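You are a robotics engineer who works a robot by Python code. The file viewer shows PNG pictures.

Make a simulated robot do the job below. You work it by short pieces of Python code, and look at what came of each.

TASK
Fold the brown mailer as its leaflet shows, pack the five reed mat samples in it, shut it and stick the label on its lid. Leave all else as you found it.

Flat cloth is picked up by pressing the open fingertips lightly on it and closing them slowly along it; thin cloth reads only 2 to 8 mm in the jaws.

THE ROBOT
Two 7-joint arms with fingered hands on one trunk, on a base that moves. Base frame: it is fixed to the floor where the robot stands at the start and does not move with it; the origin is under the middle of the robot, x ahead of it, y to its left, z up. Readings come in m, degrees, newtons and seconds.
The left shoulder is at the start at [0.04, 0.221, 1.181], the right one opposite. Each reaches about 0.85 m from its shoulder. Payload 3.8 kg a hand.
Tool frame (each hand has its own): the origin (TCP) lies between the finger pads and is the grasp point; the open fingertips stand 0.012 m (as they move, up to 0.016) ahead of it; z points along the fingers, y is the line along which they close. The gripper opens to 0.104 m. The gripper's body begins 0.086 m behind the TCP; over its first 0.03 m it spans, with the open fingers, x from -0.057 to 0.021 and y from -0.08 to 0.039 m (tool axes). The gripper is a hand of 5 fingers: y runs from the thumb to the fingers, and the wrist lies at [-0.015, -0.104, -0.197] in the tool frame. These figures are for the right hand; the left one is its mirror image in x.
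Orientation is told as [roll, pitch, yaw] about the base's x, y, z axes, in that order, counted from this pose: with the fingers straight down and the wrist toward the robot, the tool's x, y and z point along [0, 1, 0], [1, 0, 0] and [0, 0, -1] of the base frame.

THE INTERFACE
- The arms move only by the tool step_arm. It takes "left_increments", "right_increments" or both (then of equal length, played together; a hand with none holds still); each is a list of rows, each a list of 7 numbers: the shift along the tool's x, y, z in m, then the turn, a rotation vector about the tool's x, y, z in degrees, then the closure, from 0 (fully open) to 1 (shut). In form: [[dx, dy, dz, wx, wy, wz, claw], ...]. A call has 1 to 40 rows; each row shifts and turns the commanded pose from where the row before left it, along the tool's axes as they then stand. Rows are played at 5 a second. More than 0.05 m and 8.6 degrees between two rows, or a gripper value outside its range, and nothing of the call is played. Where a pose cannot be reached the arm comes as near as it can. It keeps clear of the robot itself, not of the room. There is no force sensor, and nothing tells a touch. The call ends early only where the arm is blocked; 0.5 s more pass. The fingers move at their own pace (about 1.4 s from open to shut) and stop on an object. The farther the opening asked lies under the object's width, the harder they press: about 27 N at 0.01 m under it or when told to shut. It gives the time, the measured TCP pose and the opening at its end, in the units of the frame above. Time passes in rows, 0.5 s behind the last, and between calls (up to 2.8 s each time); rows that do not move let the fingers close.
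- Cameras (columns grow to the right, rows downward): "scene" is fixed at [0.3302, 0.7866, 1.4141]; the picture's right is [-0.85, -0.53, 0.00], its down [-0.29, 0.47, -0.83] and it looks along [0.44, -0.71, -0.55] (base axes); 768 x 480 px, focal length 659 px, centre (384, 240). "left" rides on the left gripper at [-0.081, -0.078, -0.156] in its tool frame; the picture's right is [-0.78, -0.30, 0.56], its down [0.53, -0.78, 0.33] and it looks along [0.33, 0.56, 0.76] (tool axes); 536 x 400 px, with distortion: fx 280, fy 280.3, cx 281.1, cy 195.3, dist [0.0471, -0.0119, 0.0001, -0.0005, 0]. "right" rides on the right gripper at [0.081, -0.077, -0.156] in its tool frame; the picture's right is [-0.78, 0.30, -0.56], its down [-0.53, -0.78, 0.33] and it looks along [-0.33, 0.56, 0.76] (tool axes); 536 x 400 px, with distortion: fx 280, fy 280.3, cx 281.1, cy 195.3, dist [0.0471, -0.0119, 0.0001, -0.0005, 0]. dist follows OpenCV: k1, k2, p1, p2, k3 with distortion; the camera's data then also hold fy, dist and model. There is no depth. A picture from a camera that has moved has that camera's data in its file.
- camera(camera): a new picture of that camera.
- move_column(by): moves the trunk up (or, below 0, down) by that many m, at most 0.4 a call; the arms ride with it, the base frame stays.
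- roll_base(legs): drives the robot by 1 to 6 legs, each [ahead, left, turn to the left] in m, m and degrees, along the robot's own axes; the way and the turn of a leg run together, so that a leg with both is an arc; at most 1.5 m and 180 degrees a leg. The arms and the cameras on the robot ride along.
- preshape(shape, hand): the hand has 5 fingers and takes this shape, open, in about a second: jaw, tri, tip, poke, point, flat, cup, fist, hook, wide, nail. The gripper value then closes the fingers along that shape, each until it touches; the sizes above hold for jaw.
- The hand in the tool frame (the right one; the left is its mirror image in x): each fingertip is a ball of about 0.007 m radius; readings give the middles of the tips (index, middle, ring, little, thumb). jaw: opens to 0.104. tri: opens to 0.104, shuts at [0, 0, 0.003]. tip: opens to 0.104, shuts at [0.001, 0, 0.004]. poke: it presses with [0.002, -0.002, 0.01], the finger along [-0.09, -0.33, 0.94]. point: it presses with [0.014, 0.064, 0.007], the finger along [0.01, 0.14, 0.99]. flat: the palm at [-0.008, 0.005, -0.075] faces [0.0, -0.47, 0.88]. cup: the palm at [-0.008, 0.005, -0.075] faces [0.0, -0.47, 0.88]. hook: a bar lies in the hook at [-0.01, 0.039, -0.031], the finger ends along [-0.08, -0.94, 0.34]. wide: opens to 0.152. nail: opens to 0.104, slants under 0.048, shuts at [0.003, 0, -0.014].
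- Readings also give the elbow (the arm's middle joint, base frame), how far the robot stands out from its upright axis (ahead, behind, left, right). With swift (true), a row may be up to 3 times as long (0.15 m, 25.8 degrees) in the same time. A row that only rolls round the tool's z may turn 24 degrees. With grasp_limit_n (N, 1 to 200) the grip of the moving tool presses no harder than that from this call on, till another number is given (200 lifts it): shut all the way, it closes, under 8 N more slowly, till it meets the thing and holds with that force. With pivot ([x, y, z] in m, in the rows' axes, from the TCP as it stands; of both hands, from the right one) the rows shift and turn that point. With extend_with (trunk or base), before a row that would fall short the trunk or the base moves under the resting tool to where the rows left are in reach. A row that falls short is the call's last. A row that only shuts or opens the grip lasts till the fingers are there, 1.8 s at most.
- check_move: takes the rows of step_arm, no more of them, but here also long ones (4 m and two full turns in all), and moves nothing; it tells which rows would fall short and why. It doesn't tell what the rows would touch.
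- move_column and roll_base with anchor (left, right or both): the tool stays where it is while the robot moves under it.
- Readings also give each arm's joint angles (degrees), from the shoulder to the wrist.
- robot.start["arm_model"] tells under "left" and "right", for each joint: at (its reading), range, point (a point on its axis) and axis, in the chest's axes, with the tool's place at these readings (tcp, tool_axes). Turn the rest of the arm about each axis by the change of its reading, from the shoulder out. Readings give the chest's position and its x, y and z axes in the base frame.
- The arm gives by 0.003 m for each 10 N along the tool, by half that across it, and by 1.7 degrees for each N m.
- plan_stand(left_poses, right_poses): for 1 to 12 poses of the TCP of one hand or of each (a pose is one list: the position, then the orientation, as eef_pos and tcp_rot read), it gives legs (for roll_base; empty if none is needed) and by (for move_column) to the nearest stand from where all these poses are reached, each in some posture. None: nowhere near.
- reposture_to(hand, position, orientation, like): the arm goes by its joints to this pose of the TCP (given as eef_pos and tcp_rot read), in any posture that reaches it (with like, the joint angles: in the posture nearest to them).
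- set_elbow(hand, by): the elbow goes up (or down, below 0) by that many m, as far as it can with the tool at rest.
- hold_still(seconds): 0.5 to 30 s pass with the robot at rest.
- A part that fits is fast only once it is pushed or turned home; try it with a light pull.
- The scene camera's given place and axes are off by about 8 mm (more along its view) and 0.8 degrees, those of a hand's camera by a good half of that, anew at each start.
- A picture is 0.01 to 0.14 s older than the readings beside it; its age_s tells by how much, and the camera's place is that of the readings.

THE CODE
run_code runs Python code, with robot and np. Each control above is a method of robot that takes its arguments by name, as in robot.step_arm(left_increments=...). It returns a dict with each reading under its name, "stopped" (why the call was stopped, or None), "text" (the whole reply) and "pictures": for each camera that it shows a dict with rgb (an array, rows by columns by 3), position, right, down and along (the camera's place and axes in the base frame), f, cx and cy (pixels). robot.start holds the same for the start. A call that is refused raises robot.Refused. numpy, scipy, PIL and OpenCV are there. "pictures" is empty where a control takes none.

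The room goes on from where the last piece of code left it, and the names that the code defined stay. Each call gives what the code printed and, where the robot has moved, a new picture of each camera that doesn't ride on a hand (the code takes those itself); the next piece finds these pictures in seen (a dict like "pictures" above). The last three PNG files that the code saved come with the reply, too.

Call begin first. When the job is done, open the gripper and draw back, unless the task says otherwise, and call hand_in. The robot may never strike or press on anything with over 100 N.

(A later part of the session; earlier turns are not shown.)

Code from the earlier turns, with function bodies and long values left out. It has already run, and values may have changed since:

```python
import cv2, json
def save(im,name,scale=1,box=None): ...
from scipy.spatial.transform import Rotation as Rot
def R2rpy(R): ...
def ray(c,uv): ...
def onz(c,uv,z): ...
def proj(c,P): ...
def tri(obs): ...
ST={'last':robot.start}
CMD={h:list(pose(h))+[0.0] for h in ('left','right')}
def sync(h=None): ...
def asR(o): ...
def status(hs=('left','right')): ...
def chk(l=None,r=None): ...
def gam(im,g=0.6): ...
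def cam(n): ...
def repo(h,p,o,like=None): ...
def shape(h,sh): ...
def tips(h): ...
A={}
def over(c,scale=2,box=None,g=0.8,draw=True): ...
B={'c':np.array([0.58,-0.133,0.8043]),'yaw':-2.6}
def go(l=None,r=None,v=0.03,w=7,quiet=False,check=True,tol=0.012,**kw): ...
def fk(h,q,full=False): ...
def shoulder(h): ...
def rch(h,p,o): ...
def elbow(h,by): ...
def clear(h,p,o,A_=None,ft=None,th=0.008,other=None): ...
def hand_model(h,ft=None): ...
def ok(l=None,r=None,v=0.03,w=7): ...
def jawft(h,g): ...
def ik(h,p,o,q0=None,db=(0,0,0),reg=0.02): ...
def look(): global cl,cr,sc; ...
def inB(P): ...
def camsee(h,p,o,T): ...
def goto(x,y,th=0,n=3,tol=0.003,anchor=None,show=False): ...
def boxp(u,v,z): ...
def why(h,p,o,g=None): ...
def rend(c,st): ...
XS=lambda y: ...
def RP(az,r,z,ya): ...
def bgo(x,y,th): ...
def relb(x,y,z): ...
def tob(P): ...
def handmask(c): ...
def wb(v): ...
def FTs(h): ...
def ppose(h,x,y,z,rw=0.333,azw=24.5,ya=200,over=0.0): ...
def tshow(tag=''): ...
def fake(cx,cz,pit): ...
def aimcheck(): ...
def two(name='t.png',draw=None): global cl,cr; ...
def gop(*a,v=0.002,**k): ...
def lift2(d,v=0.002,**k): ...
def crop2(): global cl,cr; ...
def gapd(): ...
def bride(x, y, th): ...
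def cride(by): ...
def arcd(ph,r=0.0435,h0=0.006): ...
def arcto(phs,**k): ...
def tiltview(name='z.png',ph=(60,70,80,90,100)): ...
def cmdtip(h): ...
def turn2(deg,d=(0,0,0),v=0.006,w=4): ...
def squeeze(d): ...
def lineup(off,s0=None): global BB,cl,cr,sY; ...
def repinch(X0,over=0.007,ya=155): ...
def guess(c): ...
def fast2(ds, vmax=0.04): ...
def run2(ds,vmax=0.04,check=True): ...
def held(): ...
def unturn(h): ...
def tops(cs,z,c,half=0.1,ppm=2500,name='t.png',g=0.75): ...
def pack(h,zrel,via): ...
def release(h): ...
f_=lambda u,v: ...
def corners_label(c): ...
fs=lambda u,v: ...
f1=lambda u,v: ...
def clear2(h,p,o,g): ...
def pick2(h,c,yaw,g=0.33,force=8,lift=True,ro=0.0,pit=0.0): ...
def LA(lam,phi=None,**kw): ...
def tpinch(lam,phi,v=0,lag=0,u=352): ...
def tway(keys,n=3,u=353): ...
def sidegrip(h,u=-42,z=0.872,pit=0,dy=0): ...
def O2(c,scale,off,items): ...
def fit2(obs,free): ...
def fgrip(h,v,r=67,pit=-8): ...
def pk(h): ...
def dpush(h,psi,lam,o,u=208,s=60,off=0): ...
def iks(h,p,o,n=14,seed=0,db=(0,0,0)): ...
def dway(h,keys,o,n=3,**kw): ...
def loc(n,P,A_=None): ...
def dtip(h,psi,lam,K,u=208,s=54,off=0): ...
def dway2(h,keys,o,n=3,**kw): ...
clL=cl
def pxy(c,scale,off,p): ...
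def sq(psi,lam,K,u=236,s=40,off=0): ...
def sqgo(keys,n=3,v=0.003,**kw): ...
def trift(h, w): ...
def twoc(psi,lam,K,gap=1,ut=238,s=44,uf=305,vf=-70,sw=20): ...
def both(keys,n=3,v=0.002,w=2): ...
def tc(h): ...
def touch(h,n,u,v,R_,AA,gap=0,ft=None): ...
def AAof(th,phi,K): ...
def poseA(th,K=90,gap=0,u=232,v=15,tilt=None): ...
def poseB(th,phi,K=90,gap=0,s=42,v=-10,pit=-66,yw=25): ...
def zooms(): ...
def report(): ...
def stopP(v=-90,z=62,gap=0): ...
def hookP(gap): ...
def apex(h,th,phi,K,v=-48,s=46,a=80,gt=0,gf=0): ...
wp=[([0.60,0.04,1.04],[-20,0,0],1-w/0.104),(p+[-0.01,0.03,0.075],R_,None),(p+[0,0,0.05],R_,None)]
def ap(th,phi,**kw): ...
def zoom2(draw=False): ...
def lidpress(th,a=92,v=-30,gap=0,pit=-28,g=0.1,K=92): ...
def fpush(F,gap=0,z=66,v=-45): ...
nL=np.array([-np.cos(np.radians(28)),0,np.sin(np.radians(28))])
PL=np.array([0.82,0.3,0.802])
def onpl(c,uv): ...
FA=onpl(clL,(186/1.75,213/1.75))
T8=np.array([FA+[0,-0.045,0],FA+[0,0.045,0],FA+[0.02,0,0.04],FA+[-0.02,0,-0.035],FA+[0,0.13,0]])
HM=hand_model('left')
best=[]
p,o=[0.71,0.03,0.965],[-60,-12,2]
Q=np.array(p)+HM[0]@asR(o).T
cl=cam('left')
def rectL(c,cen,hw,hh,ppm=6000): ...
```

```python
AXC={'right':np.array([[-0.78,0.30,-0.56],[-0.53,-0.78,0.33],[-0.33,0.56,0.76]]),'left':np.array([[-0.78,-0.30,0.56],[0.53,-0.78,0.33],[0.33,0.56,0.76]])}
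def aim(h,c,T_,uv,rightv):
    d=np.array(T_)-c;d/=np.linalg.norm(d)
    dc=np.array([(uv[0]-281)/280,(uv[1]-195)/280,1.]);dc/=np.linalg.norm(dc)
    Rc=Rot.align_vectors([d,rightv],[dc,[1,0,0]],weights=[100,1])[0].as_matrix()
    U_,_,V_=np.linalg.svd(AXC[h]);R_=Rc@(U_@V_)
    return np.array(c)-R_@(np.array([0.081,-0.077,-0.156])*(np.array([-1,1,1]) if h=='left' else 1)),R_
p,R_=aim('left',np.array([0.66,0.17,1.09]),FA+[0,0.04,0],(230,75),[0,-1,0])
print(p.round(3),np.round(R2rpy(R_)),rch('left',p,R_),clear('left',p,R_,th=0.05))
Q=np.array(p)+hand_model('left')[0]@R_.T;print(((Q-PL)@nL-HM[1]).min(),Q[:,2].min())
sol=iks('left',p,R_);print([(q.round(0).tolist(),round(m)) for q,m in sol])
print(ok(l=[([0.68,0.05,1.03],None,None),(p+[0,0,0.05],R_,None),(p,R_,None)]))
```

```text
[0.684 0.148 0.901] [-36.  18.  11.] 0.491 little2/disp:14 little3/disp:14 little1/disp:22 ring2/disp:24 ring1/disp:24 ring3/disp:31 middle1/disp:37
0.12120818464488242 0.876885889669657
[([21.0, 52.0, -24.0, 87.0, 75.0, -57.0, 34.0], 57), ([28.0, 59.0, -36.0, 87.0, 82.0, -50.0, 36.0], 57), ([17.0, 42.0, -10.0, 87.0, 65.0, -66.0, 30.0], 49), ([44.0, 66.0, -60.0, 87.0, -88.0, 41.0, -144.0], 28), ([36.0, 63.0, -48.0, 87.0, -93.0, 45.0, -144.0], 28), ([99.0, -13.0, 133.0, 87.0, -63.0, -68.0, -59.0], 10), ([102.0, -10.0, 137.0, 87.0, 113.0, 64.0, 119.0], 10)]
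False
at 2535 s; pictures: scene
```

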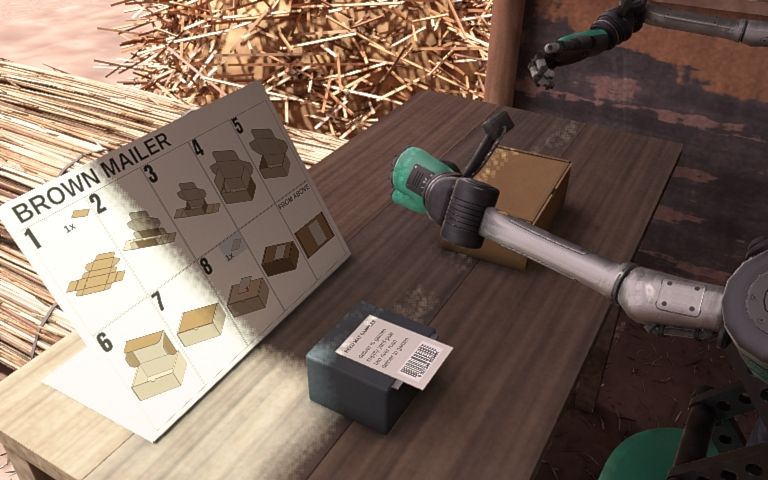

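```python
go(l=[([0.70,0.03,1.0],None,None)],quiet=True)
elbow('left',0.18)
go(l=[([0.68,0.05,1.02],[-15,10,0],None)])
elbow('left',-0.2)
p,R_=aim('left',np.array([0.665,0.16,1.115]),FA+[0,0.04,0],(230,75),[0,-1,0])
print(p.round(3),clear('left',p,R_,th=0.05))
wp=[(p+[0,0,0.05],R_,None),(p,R_,None)];print(ok(l=wp));go(l=wp,v=0.015)
cl=cam('left');cF=cl
save(over(cl,2,draw=False),'l.png')
save(gam(rectL(cl,FA+[0,0.06,0],0.12,0.06),0.7),'t.png')
```

```text
None [0.3333, 0.3399, 1.239]
left [0.6985 0.0307 0.9986] [-60.0, -11.9, 2.0] w 0.0428 err [-0.0015  0.0007 -0.0014] rot err 0.1 J [85.6, 67.1, -116.8, 99.4, 54.0, 18.1, 85.2]
Traceback (most recent call last):
  File "code400", line 3, in <module>
    go(l=[([0.68,0.05,1.02],[-15,10,0],None)])
    ~~^^^^^^^^^^^^^^^^^^^^^^^^^^^^^^^^^^^^^^^^
  File "code22", line 9, in go
    if 'every row is in reach' not in t: raise Short(t[:900])
                                         ^^^^^^^^^^^^^^^^^^^^
Short: left hand would fall short: row 4, 5, 6, 7, 8 (row 4: joint 3 at its end (1 is at the shoulder); short by 0.004 m and 6.0 degrees; another posture of the arm reaches the last pose; with extend_with the robot looks for a place from which the rows are in reach)
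left fingertips at the last pose, as now bent (base frame): [[0.706, 0.043, 1.011], [0.706, 0.06, 1.007], [0.706, 0.076, 1.007], [0.71, 0.094, 1.014], [0.65, 0.049, 1.02]]
at 2538 s; pictures: scene
```

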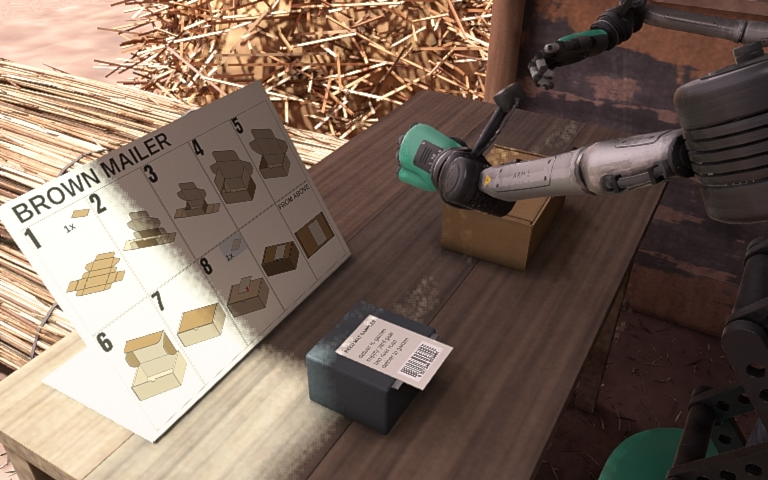

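```python
import inspect
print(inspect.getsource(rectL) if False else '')
im=rectL(clL,FA,0.06,0.05)
print(im.shape)
save(gam(im,0.7),'t.png')
print(status())
```

```text
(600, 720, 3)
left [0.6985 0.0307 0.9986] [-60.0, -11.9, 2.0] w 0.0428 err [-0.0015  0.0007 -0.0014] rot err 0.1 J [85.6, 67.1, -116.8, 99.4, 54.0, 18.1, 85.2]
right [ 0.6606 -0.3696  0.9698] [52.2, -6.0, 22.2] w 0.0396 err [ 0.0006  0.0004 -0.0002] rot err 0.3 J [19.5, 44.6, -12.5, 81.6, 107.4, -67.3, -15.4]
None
at 2538 s; pictures: t.png
```

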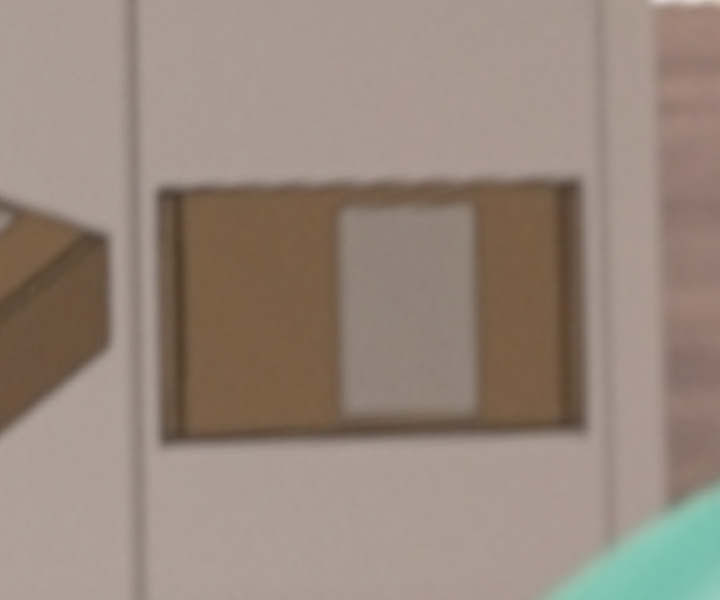

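```python
im=rectL(clL,FA+np.array([0,0.04,0]),0.10,0.06)
save(gam(im,0.7),'t.png')
c=cam('scene'); save(c['rgb'],'s.png')
print(B, A)
```

```text
{'c': array([ 0.6598, -0.1353,  0.8043]), 'yaw': 5.171097037608333, 'pitch': 0, 'roll': 0} {'F': 89, 'K': 92, 'lid': 88, 'SL': 90, 'DL': 89, 'eKL': 90, 'eFL': 92, 'eKR': 92, 'eFR': 91, 'SR': 90, 'TL': 90, 'IL': 90, 'TR': 90, 'IR': 90, 'tuck': 90, 'DR': 89}
at 2538 s; pictures: t.png, s.png
```

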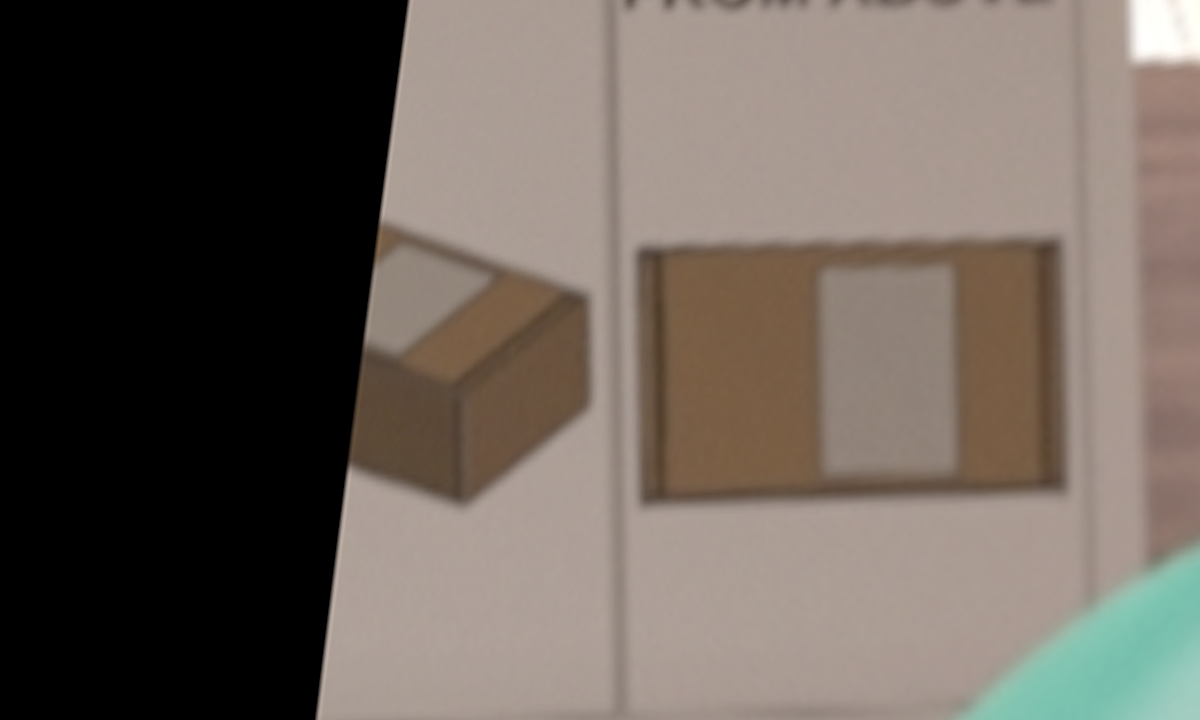

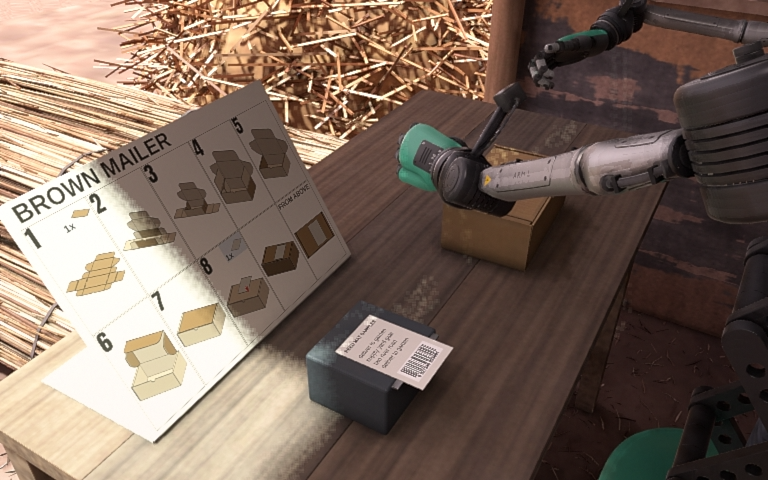

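```python
import inspect
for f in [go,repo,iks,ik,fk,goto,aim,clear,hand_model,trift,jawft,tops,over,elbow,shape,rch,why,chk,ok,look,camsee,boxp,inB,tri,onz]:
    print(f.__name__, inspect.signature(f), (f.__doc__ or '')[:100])
L_=ST['last']
print([k for k in L_.keys()])
print(shoulder('left'),shoulder('right'))
for p_,o_ in [((0.62,0.20,1.10),(0,-40,0)),((0.66,0.15,1.12),(0,-50,0))]:
    print(p_,o_); r_=iks('left',np.array(p_),o_); print(r_)
```

```text
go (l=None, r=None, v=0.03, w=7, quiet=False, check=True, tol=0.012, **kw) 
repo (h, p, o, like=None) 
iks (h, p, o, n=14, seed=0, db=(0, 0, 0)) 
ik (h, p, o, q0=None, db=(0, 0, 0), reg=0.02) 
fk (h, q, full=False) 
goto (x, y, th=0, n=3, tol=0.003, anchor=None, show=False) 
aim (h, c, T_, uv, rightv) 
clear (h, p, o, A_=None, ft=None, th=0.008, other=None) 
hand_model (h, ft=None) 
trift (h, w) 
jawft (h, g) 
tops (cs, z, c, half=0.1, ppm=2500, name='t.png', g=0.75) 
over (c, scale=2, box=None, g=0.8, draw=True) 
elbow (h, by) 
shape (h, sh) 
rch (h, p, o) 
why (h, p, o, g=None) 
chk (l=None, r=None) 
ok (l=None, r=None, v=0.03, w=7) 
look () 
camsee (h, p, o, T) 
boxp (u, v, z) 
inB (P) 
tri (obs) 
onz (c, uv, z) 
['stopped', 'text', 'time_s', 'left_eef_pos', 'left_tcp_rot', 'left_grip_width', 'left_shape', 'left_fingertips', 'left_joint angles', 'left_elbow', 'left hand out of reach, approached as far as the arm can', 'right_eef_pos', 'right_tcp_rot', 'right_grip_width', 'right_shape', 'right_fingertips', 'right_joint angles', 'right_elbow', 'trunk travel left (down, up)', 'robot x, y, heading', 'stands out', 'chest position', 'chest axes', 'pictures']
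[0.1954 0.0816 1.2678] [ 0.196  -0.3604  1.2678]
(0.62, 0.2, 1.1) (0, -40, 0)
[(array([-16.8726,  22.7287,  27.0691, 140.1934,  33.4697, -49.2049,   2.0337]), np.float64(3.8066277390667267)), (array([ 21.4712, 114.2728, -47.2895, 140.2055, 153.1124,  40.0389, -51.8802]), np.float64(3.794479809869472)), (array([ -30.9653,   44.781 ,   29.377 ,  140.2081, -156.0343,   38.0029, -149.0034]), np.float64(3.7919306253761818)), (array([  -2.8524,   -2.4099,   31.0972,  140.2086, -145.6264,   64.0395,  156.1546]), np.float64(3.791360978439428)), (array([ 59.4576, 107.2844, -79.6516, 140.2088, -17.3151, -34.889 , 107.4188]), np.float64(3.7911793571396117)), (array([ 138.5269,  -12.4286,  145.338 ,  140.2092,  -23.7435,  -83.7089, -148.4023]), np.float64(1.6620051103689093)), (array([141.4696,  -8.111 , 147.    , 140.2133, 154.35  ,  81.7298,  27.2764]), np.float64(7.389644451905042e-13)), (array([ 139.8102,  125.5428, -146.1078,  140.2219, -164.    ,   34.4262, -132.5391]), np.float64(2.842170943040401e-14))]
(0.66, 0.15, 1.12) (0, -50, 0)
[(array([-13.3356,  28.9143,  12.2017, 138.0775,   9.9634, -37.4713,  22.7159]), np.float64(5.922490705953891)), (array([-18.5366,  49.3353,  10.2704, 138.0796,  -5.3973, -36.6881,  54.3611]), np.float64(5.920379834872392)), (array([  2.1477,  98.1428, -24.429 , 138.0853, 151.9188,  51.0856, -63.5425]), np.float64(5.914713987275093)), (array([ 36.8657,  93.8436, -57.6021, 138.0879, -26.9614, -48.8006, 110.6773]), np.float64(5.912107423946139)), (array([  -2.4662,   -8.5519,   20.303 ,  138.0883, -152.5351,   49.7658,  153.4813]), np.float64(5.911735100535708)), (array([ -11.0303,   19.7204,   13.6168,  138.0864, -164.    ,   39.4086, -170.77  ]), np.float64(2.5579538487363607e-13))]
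at 2538 s; pictures: none, as the robot has not moved
```

```python
print(L_['trunk travel left (down, up)'],L_['robot x, y, heading'],L_['chest position'])
q0=np.array(L_['left_joint angles'])
for p_,o_ in [((0.76,0.20,1.12),(0,-50,0)),((0.74,0.18,1.15),(0,-50,0)),((0.72,0.15,1.15),(-10,-40,0))]:
    q,m=ik('left',np.array(p_),o_,q0=np.array([0,30,0,110,20,-40,20.]))[:2]
    print(p_,o_,np.round(q,1),m)
    for s in np.linspace(0,1,7):
        r_=fk('left',q0+(q-q0)*s,full=True)
        print('  ',round(s,2),[np.round(x,3) for x in r_][0], np.round(r_[1][:,2],2))
```

```text
[-0.341, 0.115] [0.1772, -0.1377, 0.2] [0.1559, -0.1395, 1.2693]
(0.76, 0.2, 1.12) (0, -50, 0) [  5.9  43.1   2.1 114.9  13.4 -30.4  31.2] 0.0028591355483290975
   0.0 [0.699 0.03  1.   ] [ 0.13 -0.86 -0.49]
   0.17 [ 0.703 -0.033  1.02 ] [ 0.13 -0.82 -0.56]
   0.33 [ 0.713 -0.069  1.051] [ 0.22 -0.77 -0.6 ]
   0.5 [ 0.732 -0.069  1.085] [ 0.38 -0.7  -0.61]
   0.67 [ 0.757 -0.025  1.114] [ 0.56 -0.57 -0.6 ]
   0.83 [0.773 0.067 1.127] [ 0.72 -0.33 -0.61]
   1.0 [0.76 0.2  1.12] [ 0.77  0.   -0.64]
(0.74, 0.18, 1.15) (0, -50, 0) [  5.2  45.1   3.  122.2  12.2 -37.1  35. ] 0.006298889763455575
   0.0 [0.699 0.03  1.   ] [ 0.13 -0.86 -0.49]
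   0.17 [ 0.697 -0.036  1.02 ] [ 0.12 -0.82 -0.56]
   0.33 [ 0.702 -0.075  1.051] [ 0.2  -0.77 -0.61]
   0.5 [ 0.717 -0.078  1.089] [ 0.35 -0.7  -0.62]
   0.67 [ 0.738 -0.035  1.123] [ 0.54 -0.57 -0.62]
   0.83 [0.753 0.053 1.145] [ 0.71 -0.33 -0.62]
   1.0 [0.74 0.18 1.15] [ 0.77  0.   -0.64]
(0.72, 0.15, 1.15) (-10, -40, 0) [  6.7  56.4   2.1 124.1  32.3 -41.6  37.7] 0.006780515431971043
   0.0 [0.699 0.03  1.   ] [ 0.13 -0.86 -0.49]
   0.17 [ 0.701 -0.019  1.021] [ 0.14 -0.83 -0.55]
   0.33 [ 0.706 -0.044  1.05 ] [ 0.2  -0.78 -0.6 ]
   0.5 [ 0.716 -0.04   1.081] [ 0.31 -0.71 -0.64]
   0.67 [ 0.726 -0.005  1.11 ] [ 0.44 -0.59 -0.68]
   0.83 [0.731 0.06  1.133] [ 0.56 -0.42 -0.72]
   1.0 [0.72 0.15 1.15] [ 0.63 -0.17 -0.75]
at 2538 s; pictures: none, as the robot has not moved
```

```python
repo('left',np.array([0.74,0.18,1.15]),[0,-50,0],like=[5.2,45.1,3,122.2,12.2,-37.1,35])
status()
go(r=[(np.array([0.68,-0.38,1.07]),[30,-20,10],0.0)])
status()
```

```text
left [0.7406 0.1814 1.1498] [-0.2, -49.9, 0.2] w 0.0428 err [ 0.0006  0.0014 -0.0002] rot err 0.2 J [10.9, 73.6, -15.0, 122.1, -6.1, -35.6, 79.3]
left [0.7406 0.1814 1.1498] [-0.2, -49.9, 0.2] w 0.0428 err [ 0.0006  0.0014 -0.0002] rot err 0.2 J [10.9, 73.6, -15.0, 122.1, -6.1, -35.6, 79.3]
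right [ 0.6604 -0.3695  0.9699] [52.2, -6.0, 22.2] w 0.0396 err [ 0.0004  0.0005 -0.0001] rot err 0.3 J [19.5, 44.5, -12.6, 81.3, 107.4, -67.3, -15.7]
right [ 0.6797 -0.3781  1.0682] [30.2, -20.2, 10.0] w 0.0396 err [-0.0003  0.0019 -0.0018] rot err 0.3 J [7.3, 60.2, -3.7, 112.7, 82.8, -41.5, 10.1]
left [0.7402 0.1788 1.149 ] [-0.3, -49.8, 0.3] w 0.0428 err [ 0.0002 -0.0012 -0.001 ] rot err 0.3 J [10.9, 73.5, -15.2, 122.2, -6.2, -35.7, 79.2]
right [ 0.6797 -0.3781  1.0682] [30.2, -20.2, 10.0] w 0.0396 err [-0.0003  0.0019 -0.0018] rot err 0.3 J [7.3, 60.2, -3.7, 112.7, 82.8, -41.5, 10.1]
at 2543 s; pictures: scene
```

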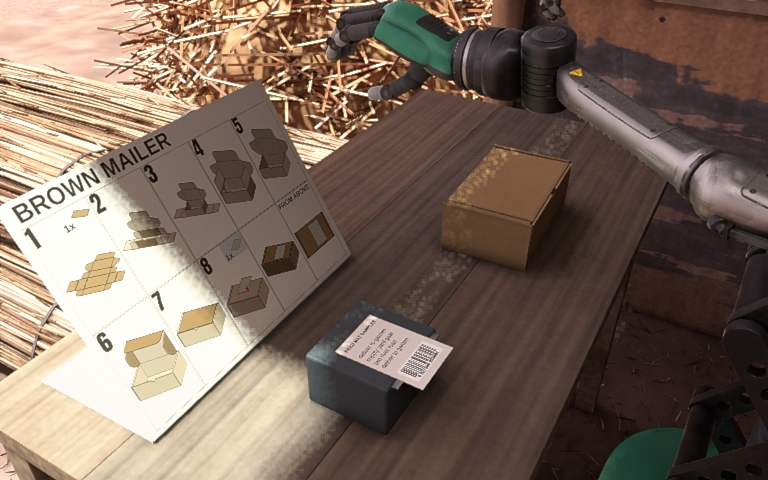

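```python
goto(0.04,0.02,0)
sync()
a=aimcheck()
for h in ('left','right'): CMD[h][0]+=a[h]
status()
elbow('left',-0.12)
status()
pp,oo=aim('left',np.array([0.66,0.17,1.03]),FA+[0,0.06,0],(230,90),[0,-1,0])
print(pp,oo)
```

```text
left [0.6077 0.3354 1.1509] [-0.2, -49.9, -0.1] w 0.0428 err [-0.0001 -0.0008  0.001 ] rot err 0.0 J [11.0, 73.5, -15.1, 122.2, -6.1, -35.7, 79.2]
right [ 0.5464 -0.2229  1.0694] [30.3, -20.3, 9.9] w 0.0396 err [-0.0006 -0.0003  0.0007] rot err 0.0 J [7.5, 60.1, -3.8, 112.5, 83.0, -41.6, 9.9]
None [0.1038, 0.4439, 1.0611]
left [0.6079 0.3356 1.1505] [-0.2, -49.8, 0.0] w 0.0428 err [ 0.0001 -0.0006  0.0006] rot err 0.1 J [5.1, 44.0, 3.4, 122.2, 12.9, -37.4, 33.4]
left [0.6079 0.3356 1.1505] [-0.2, -49.8, 0.0] w 0.0428 err [ 0.0001 -0.0006  0.0006] rot err 0.1 J [5.1, 44.0, 3.4, 122.2, 12.9, -37.4, 33.4]
right [ 0.5461 -0.2234  1.0692] [30.2, -20.3, 9.8] w 0.0396 err [-0.0009 -0.0008  0.0005] rot err 0.2 J [7.5, 60.1, -3.8, 112.5, 83.0, -41.6, 9.9]
[0.7223 0.1607 0.8487] [[-0.2695  0.9608  0.0652]
 [ 0.7695  0.2556 -0.5852]
 [-0.579  -0.1075 -0.8082]]
at 2548 s; pictures: scene
```

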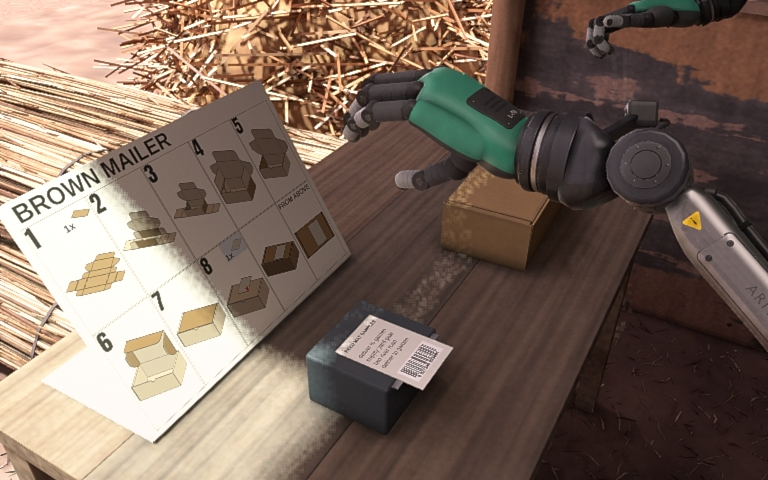

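```python
print(shoulder('left'))
qn=np.array(ST['last']['left_joint angles'])
for p_,o_ in [((0.50,0.297,0.95),(0,-70,0)),((0.52,0.297,0.88),(0,-70,1.5)),((0.574,0.297,0.8765),(0,-70,1.5)),((0.574,0.297,0.95),(0,-70,1.5))]:
    q,m=ik('left',np.array(p_),o_,q0=qn)[:2]
    print(p_,o_,np.round(q,1),round(m,4),rch('left',np.array(p_),o_))
for w in (0.0,0.02,0.03,0.04): print(w,np.round(trift('left',w),4).tolist())
hm=hand_model('left'); print(type(hm), getattr(hm,'shape',None) or [getattr(x,'shape',None) for x in hm])
```

```text
[0.0628 0.2405 1.2683]
(0.5, 0.297, 0.95) (0, -70, 0) [-24.9  12.1   4.2 107.1  12.4  26.4   0.4] 0.0464 0.417
(0.52, 0.297, 0.88) (0, -70, 1.5) [-16.5  12.8  -1.2  88.7  16.6  37.2  -4. ] 0.0661 0.485
(0.574, 0.297, 0.8765) (0, -70, 1.5) [-5.9 11.9 -2.2 78.9 14.5 36.3 -2.4] 0.047 0.516
(0.574, 0.297, 0.95) (0, -70, 1.5) [-10.4  17.7  -3.4  96.3  32.   25.4 -16. ] 0.0837 0.458
0.0 [[-0.0087, 0.007, 0.004], [0.0087, 0.007, 0.004], [0.025, -0.007, -0.056], [0.036, -0.008, -0.061], [-0.0, -0.008, 0.003]]
0.02 [[-0.0087, 0.017, 0.004], [0.0087, 0.017, 0.004], [0.025, -0.007, -0.056], [0.036, -0.008, -0.061], [-0.0, -0.018, 0.003]]
0.03 [[-0.0087, 0.022, 0.004], [0.0087, 0.022, 0.004], [0.025, -0.007, -0.056], [0.036, -0.008, -0.061], [-0.0, -0.023, 0.003]]
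0.04 [[-0.0087, 0.027, 0.004], [0.0087, 0.027, 0.004], [0.025, -0.007, -0.056], [0.036, -0.008, -0.061], [-0.0, -0.028, 0.003]]
<class 'tuple'> [(109, 3), (109,), None]
at 2548 s; pictures: none, as the robot has not moved
```

```python
shape('left','tri')
go(l=[(np.array([0.54,0.30,1.06]),[0,-65,1.5],0.55),(np.array([0.50,0.297,0.97]),[0,-70,1.5],0.55)])
status()
print(tips('left') if True else '')
cl=cam('left'); save(gam(cl['rgb'],0.8),'l.png')
```

```text
left [0.4991 0.2967 0.9704] [-0.6, -70.2, 2.3] w 0.047 err [-0.0009 -0.0003  0.0004] rot err 0.4 J [-24.2, -0.8, 11.3, 111.5, -17.5, 23.3, 23.0]
left [0.4991 0.2967 0.9704] [-0.6, -70.2, 2.3] w 0.047 err [-0.0009 -0.0003  0.0004] rot err 0.4 J [-24.2, -0.8, 11.3, 111.5, -17.5, 23.3, 23.0]
right [ 0.546  -0.2234  1.0694] [30.2, -20.3, 9.8] w 0.0396 err [-0.001  -0.0008  0.0007] rot err 0.2 J [7.5, 60.2, -3.8, 112.5, 83.0, -41.6, 9.9]
[[0.5132 0.2887 0.9975]
 [0.5127 0.3056 0.9983]
 [0.4436 0.3202 0.983 ]
 [0.4375 0.3314 0.9828]
 [0.4922 0.2967 0.94  ]]
at 2551 s; pictures: scene, l.png
```

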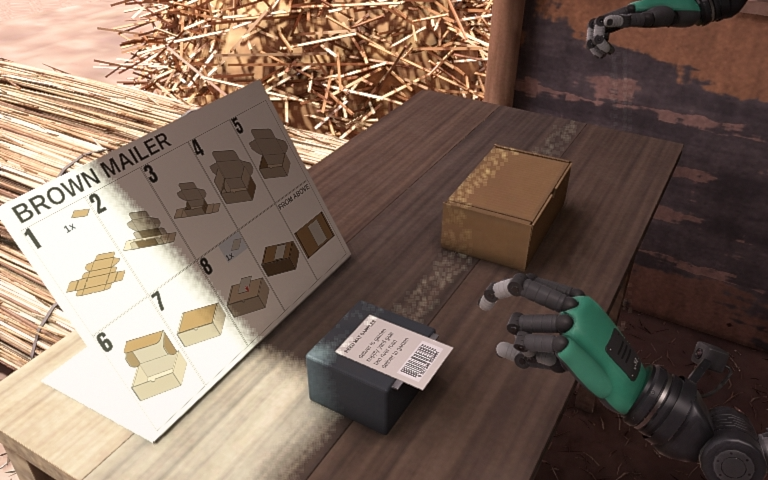

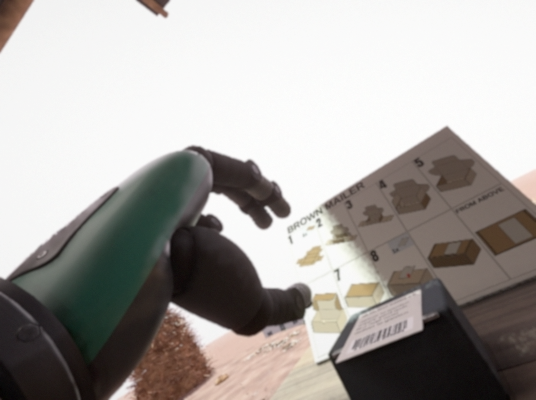

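```python
from PIL import Image, ImageDraw
LC=np.array([[0.680,0.2615,0.8765],[0.678,0.338,0.8765],[0.562,0.3355,0.8765],[0.564,0.258,0.8765]])
def zoomv(c,box,sc,polys=(),pts=(),g=0.8):
    im=Image.fromarray(gam(c['rgb'],g)).crop(box).resize(((box[2]-box[0])*sc,(box[3]-box[1])*sc),Image.BICUBIC)
    d=ImageDraw.Draw(im)
    f=lambda P:tuple((np.array(proj(c,np.array(P)))[:2]+0.5-np.array(box[:2]))*sc)
    for pl in polys:
        for P in pl:
            x,y=f(P); d.ellipse([x-3,y-3,x+3,y+3],outline=(255,0,0))
    for P in pts:
        x,y=f(P); d.ellipse([x-3,y-3,x+3,y+3],outline=(0,255,255))
    return np.array(im)
cs=cam('scene')
save(zoomv(cl,(270,240,470,400),6,[LC],tips('left')),'l.png')
save(zoomv(cs,(300,270,560,440),5,[LC],tips('left')),'s.png')
```

```text
at 2551 s; pictures: l.png, s.png
```

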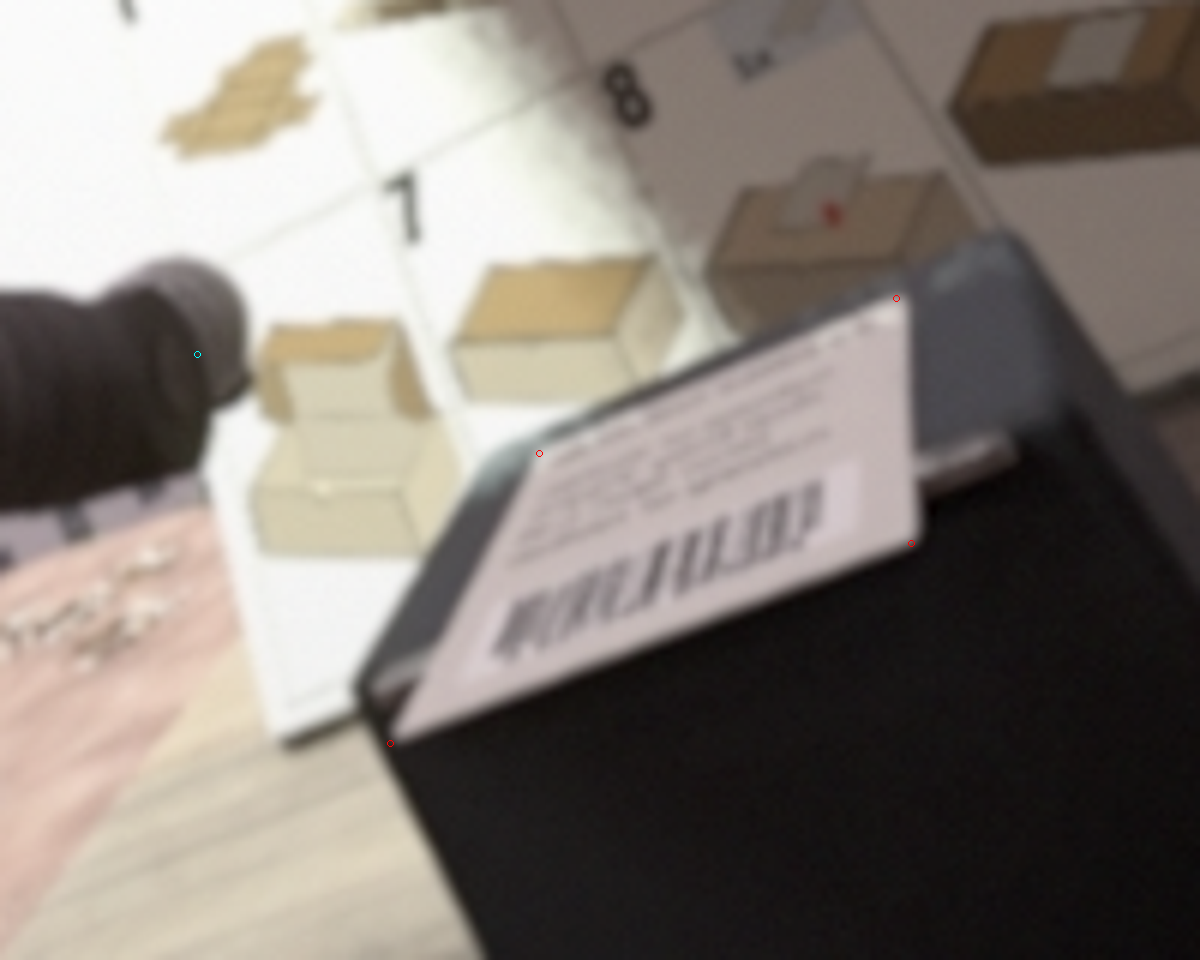

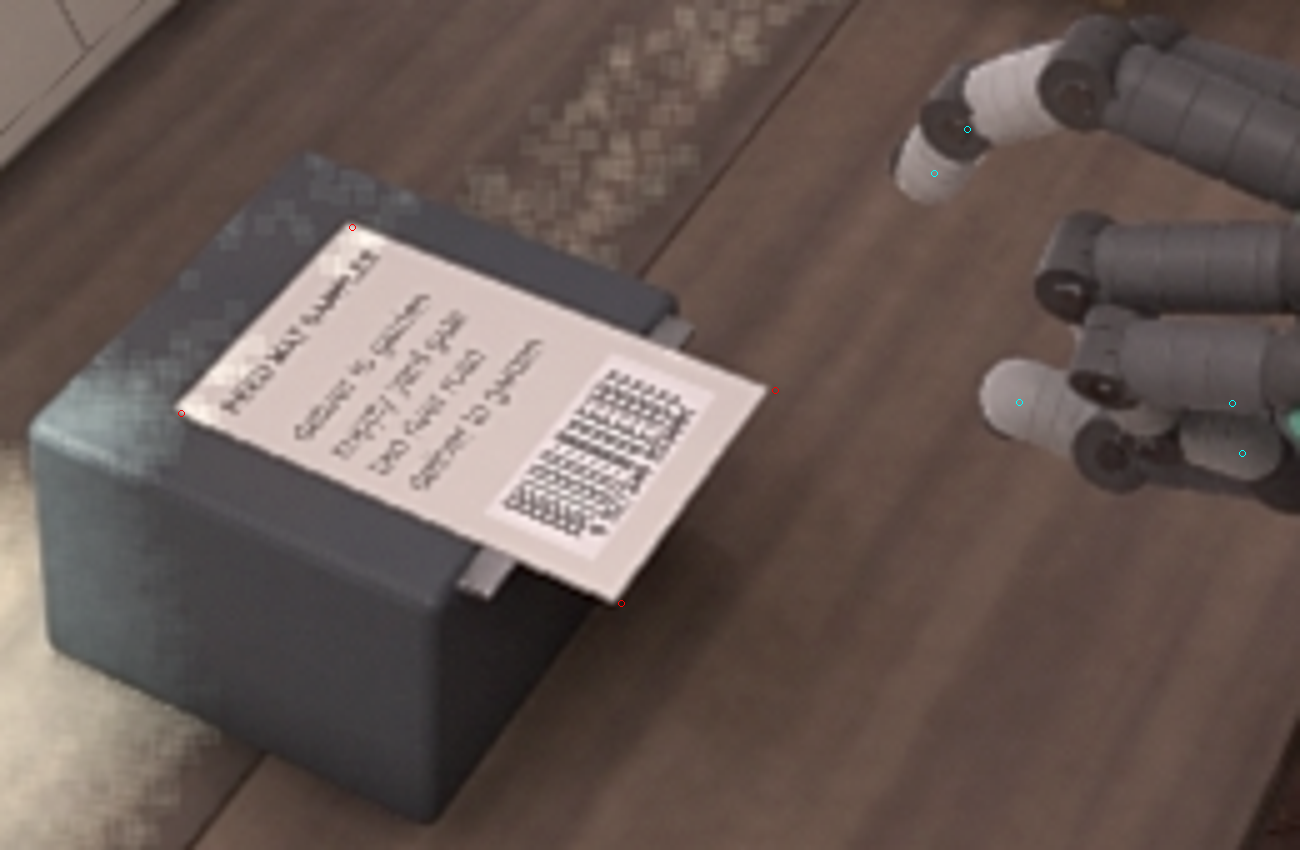

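```python
print(onz(cs,(391.6-.5,387-.5),0.875),onz(cs,(398-.5,390-.5),0.875),onz(cs,(438.5-.5,336-.5),0.875))
print([np.round(onz(cs,(x/5+300-.5,y/5+270-.5),0.8765),4) for x,y in [(354,223),(177,408),(614,601),(769,387)]])
print([np.round(tri([(cs,(x/5+300-.5,y/5+270-.5)),(cl,(x2/6+270-.5,y2/6+240-.5))])[0] if isinstance(tri([(cs,(x/5+300-.5,y/5+270-.5)),(cl,(x2/6+270-.5,y2/6+240-.5))]),tuple) else tri([(cs,(x/5+300-.5,y/5+270-.5)),(cl,(x2/6+270-.5,y2/6+240-.5))]),4) for x,y,x2,y2 in [(354,223,905,292),(177,408,540,452),(614,601,390,745),(769,387,922,535)]])
P_,r_,n_=hand_model('left',trift('left',0.03))
def rpyR(o):
    from scipy.spatial.transform import Rotation as Ro
    return Ro.from_euler('xyz',o,degrees=True).as_matrix()@np.array([[0,1,0],[1,0,0],[0,0,-1.]]).T
for pit in (-65,-70,-75):
    R_=rpyR([0,pit,1.5]); Wp=np.array([0.574,0.297,0.8765])+P_@R_.T
    m=Wp[:,0]+r_>0.43
    i=np.argmin(np.where(m,Wp[:,2]-r_,9)); print(pit,np.round(Wp[i],3),r_[i],n_[i],'low',round(Wp[i,2]-r_[i],3))
print(np.round(rpyR([0,-70,1.5]),3),np.round(CMD['left'][1],3))
```

```text
[0.5959 0.3485 0.875 ] [0.5877 0.3485 0.875 ] [0.5911 0.2483 0.875 ]
[array([0.6808, 0.2598, 0.8765]), array([0.6798, 0.3371, 0.8765]), array([0.5638, 0.3357, 0.8765]), array([0.5658, 0.2577, 0.8765])]
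[array([0.6807, 0.2598, 0.8767]), array([0.6792, 0.3379, 0.8769]), array([0.5635, 0.336 , 0.8763]), array([0.5662, 0.2569, 0.876 ])]
-65 [0.399 0.307 0.875] 0.036333333333333336 wrist low 0.839
-70 [0.4   0.307 0.86 ] 0.036333333333333336 wrist low 0.824
-75 [0.402 0.307 0.845] 0.036333333333333336 wrist low 0.809
[[-0.026  0.342  0.939]
 [ 1.     0.009  0.025]
 [ 0.     0.94  -0.342]] [[-0.026  0.342  0.939]
 [ 1.     0.009  0.025]
 [ 0.     0.94  -0.342]]
at 2551 s; pictures: none, as the robot has not moved
```

```python
LC=np.array([[0.6807,0.2598,0.8765],[0.6792,0.3379,0.8765],[0.5635,0.336,0.8765],[0.5655,0.2575,0.8765]])
oL=[0,-70,1.2]
go(l=[(np.array([0.52,0.2955,0.92]),oL,0.65),(np.array([0.535,0.2958,0.881]),oL,0.65)],v=0.015)
print(np.round(tips('left'),4))
cl=cam('left'); cs=cam('scene')
save(zoomv(cl,(200,120,480,400),4,[LC],tips('left')),'l.png')
save(zoomv(cs,(330,280,650,480),4,[LC],tips('left')),'s.png')
```

```text
left [0.5361 0.2965 0.8802] [0.6, -69.9, 0.7] w 0.0365 err [ 0.0011  0.0007 -0.0008] rot err 0.2 J [-12.6, -0.3, 11.1, 86.7, -14.3, 36.2, 16.6]
[[0.548  0.2876 0.9018]
 [0.5477 0.3055 0.9036]
 [0.4817 0.3207 0.8926]
 [0.4745 0.3314 0.8949]
 [0.5298 0.2966 0.8546]]
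at 2553 s; pictures: scene, l.png, s.png
```

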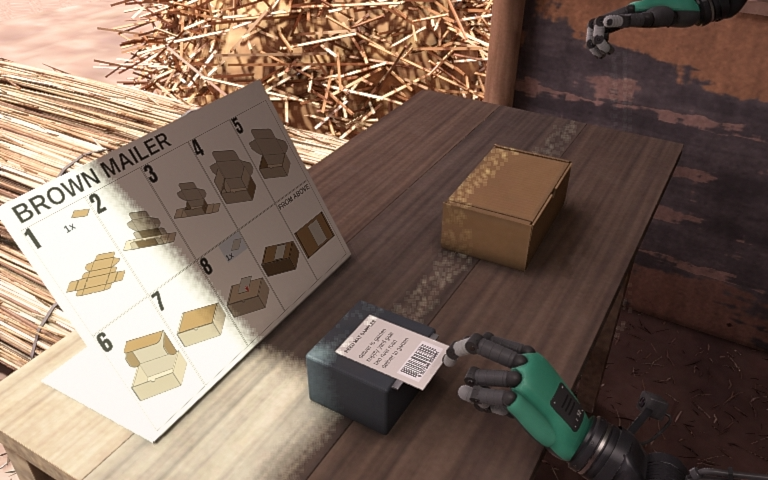

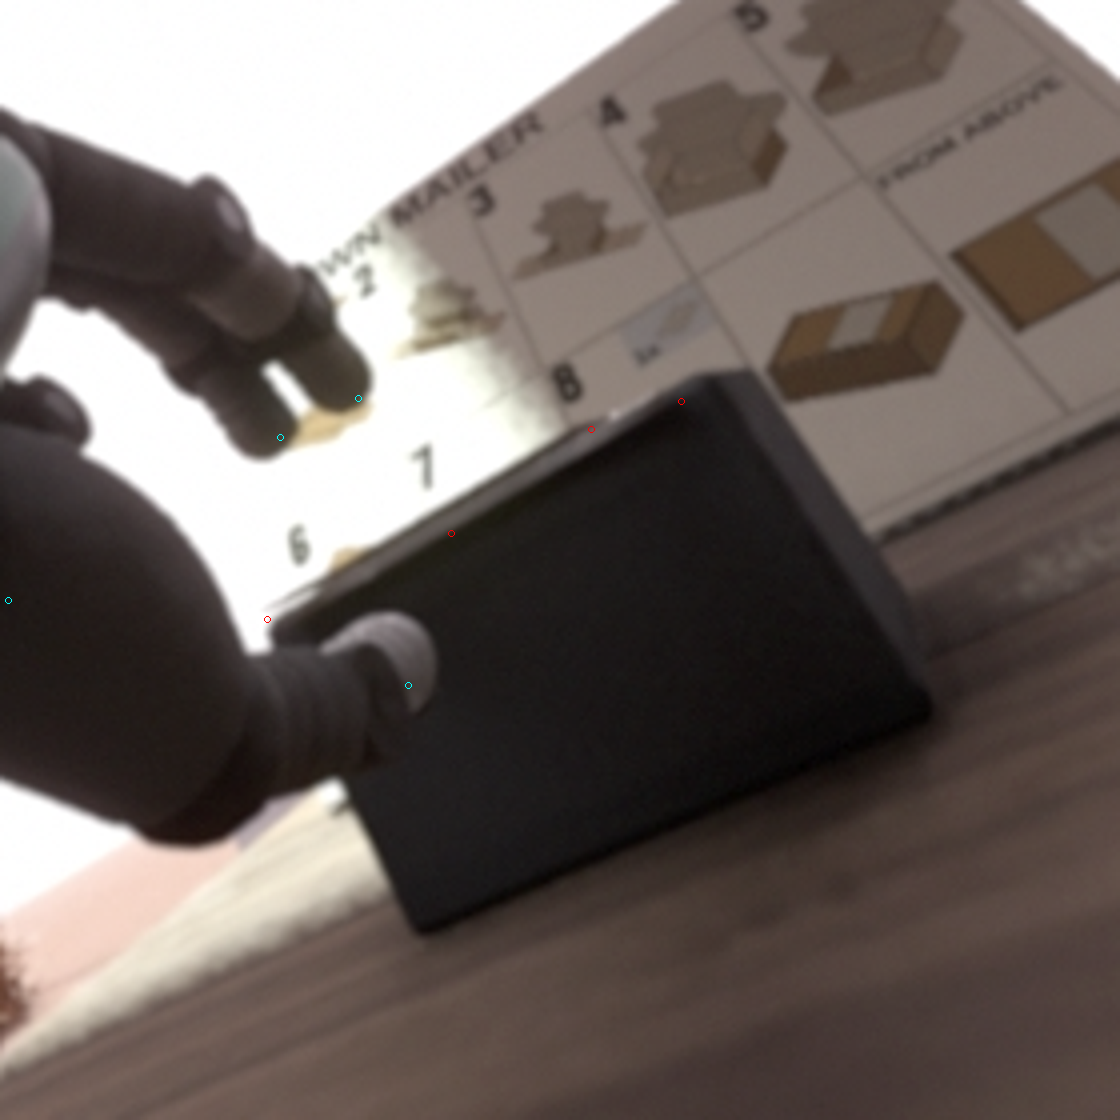

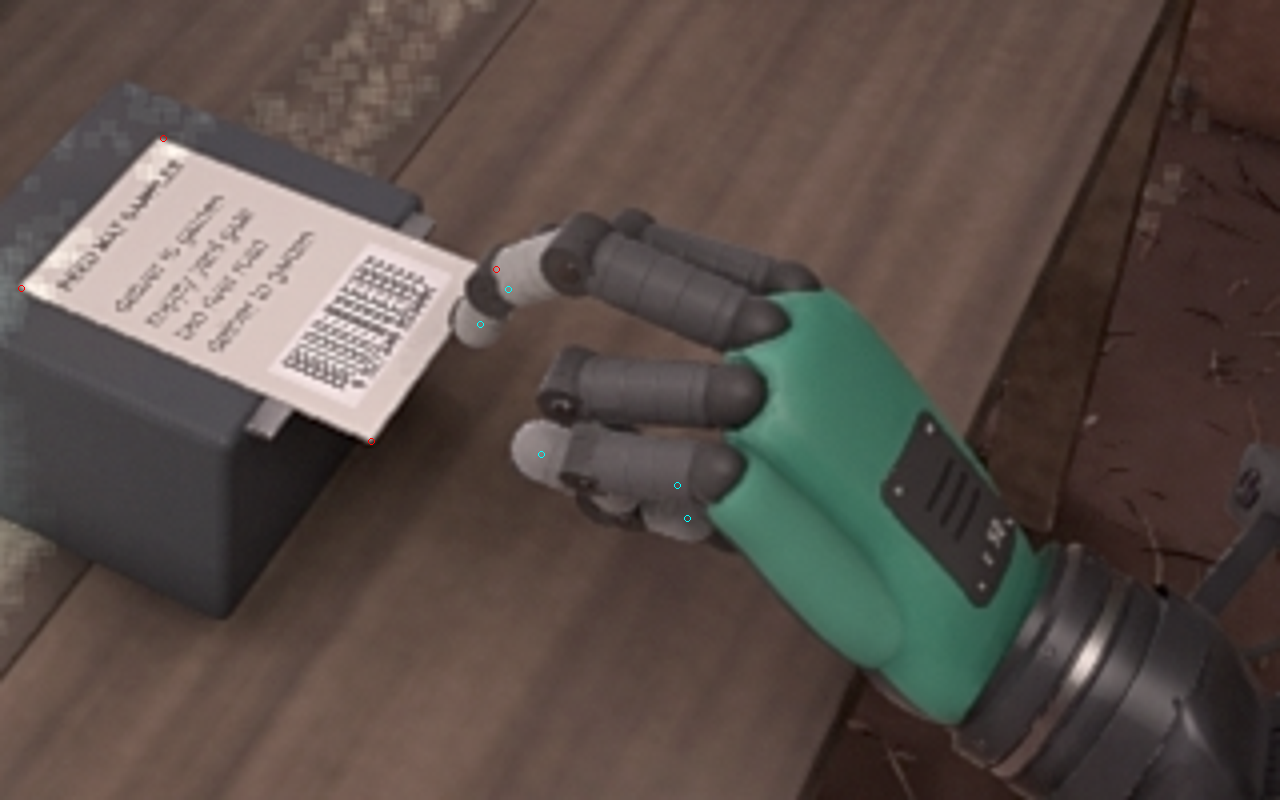

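```python
go(l=[(np.array([0.555,0.2958,0.8785]),oL,0.75),(np.array([0.5735,0.2960,0.878]),oL,0.80)],v=0.006)
go(l=[(np.array([0.5735,0.2960,0.878]),oL,0.88)],v=0.006)
print(np.round(tips('left'),4))
cl=cam('left'); cs=cam('scene')
save(zoomv(cl,(220,170,420,330),6,[LC],tips('left')),'l.png')
save(zoomv(cs,(320,290,560,440),5,[LC],tips('left')),'s.png')
```

```text
left [0.5749 0.2956 0.8784] [0.6, -69.9, 0.6] w 0.0202 err [ 0.0014 -0.0004  0.0004] rot err 0.2 J [-5.3, 0.4, 10.7, 79.6, -14.3, 35.7, 15.8]
left [0.5745 0.2957 0.8786] [0.6, -69.9, 0.6] w 0.0098 err [ 0.001  -0.0003  0.0006] rot err 0.2 J [-5.3, 0.4, 10.7, 79.7, -14.3, 35.8, 15.8]
[[0.5808 0.2879 0.8854]
 [0.5795 0.3053 0.8863]
 [0.5146 0.3195 0.8931]
 [0.5093 0.33   0.895 ]
 [0.5737 0.2946 0.8729]]
at 2556 s; pictures: scene, l.png, s.png
```

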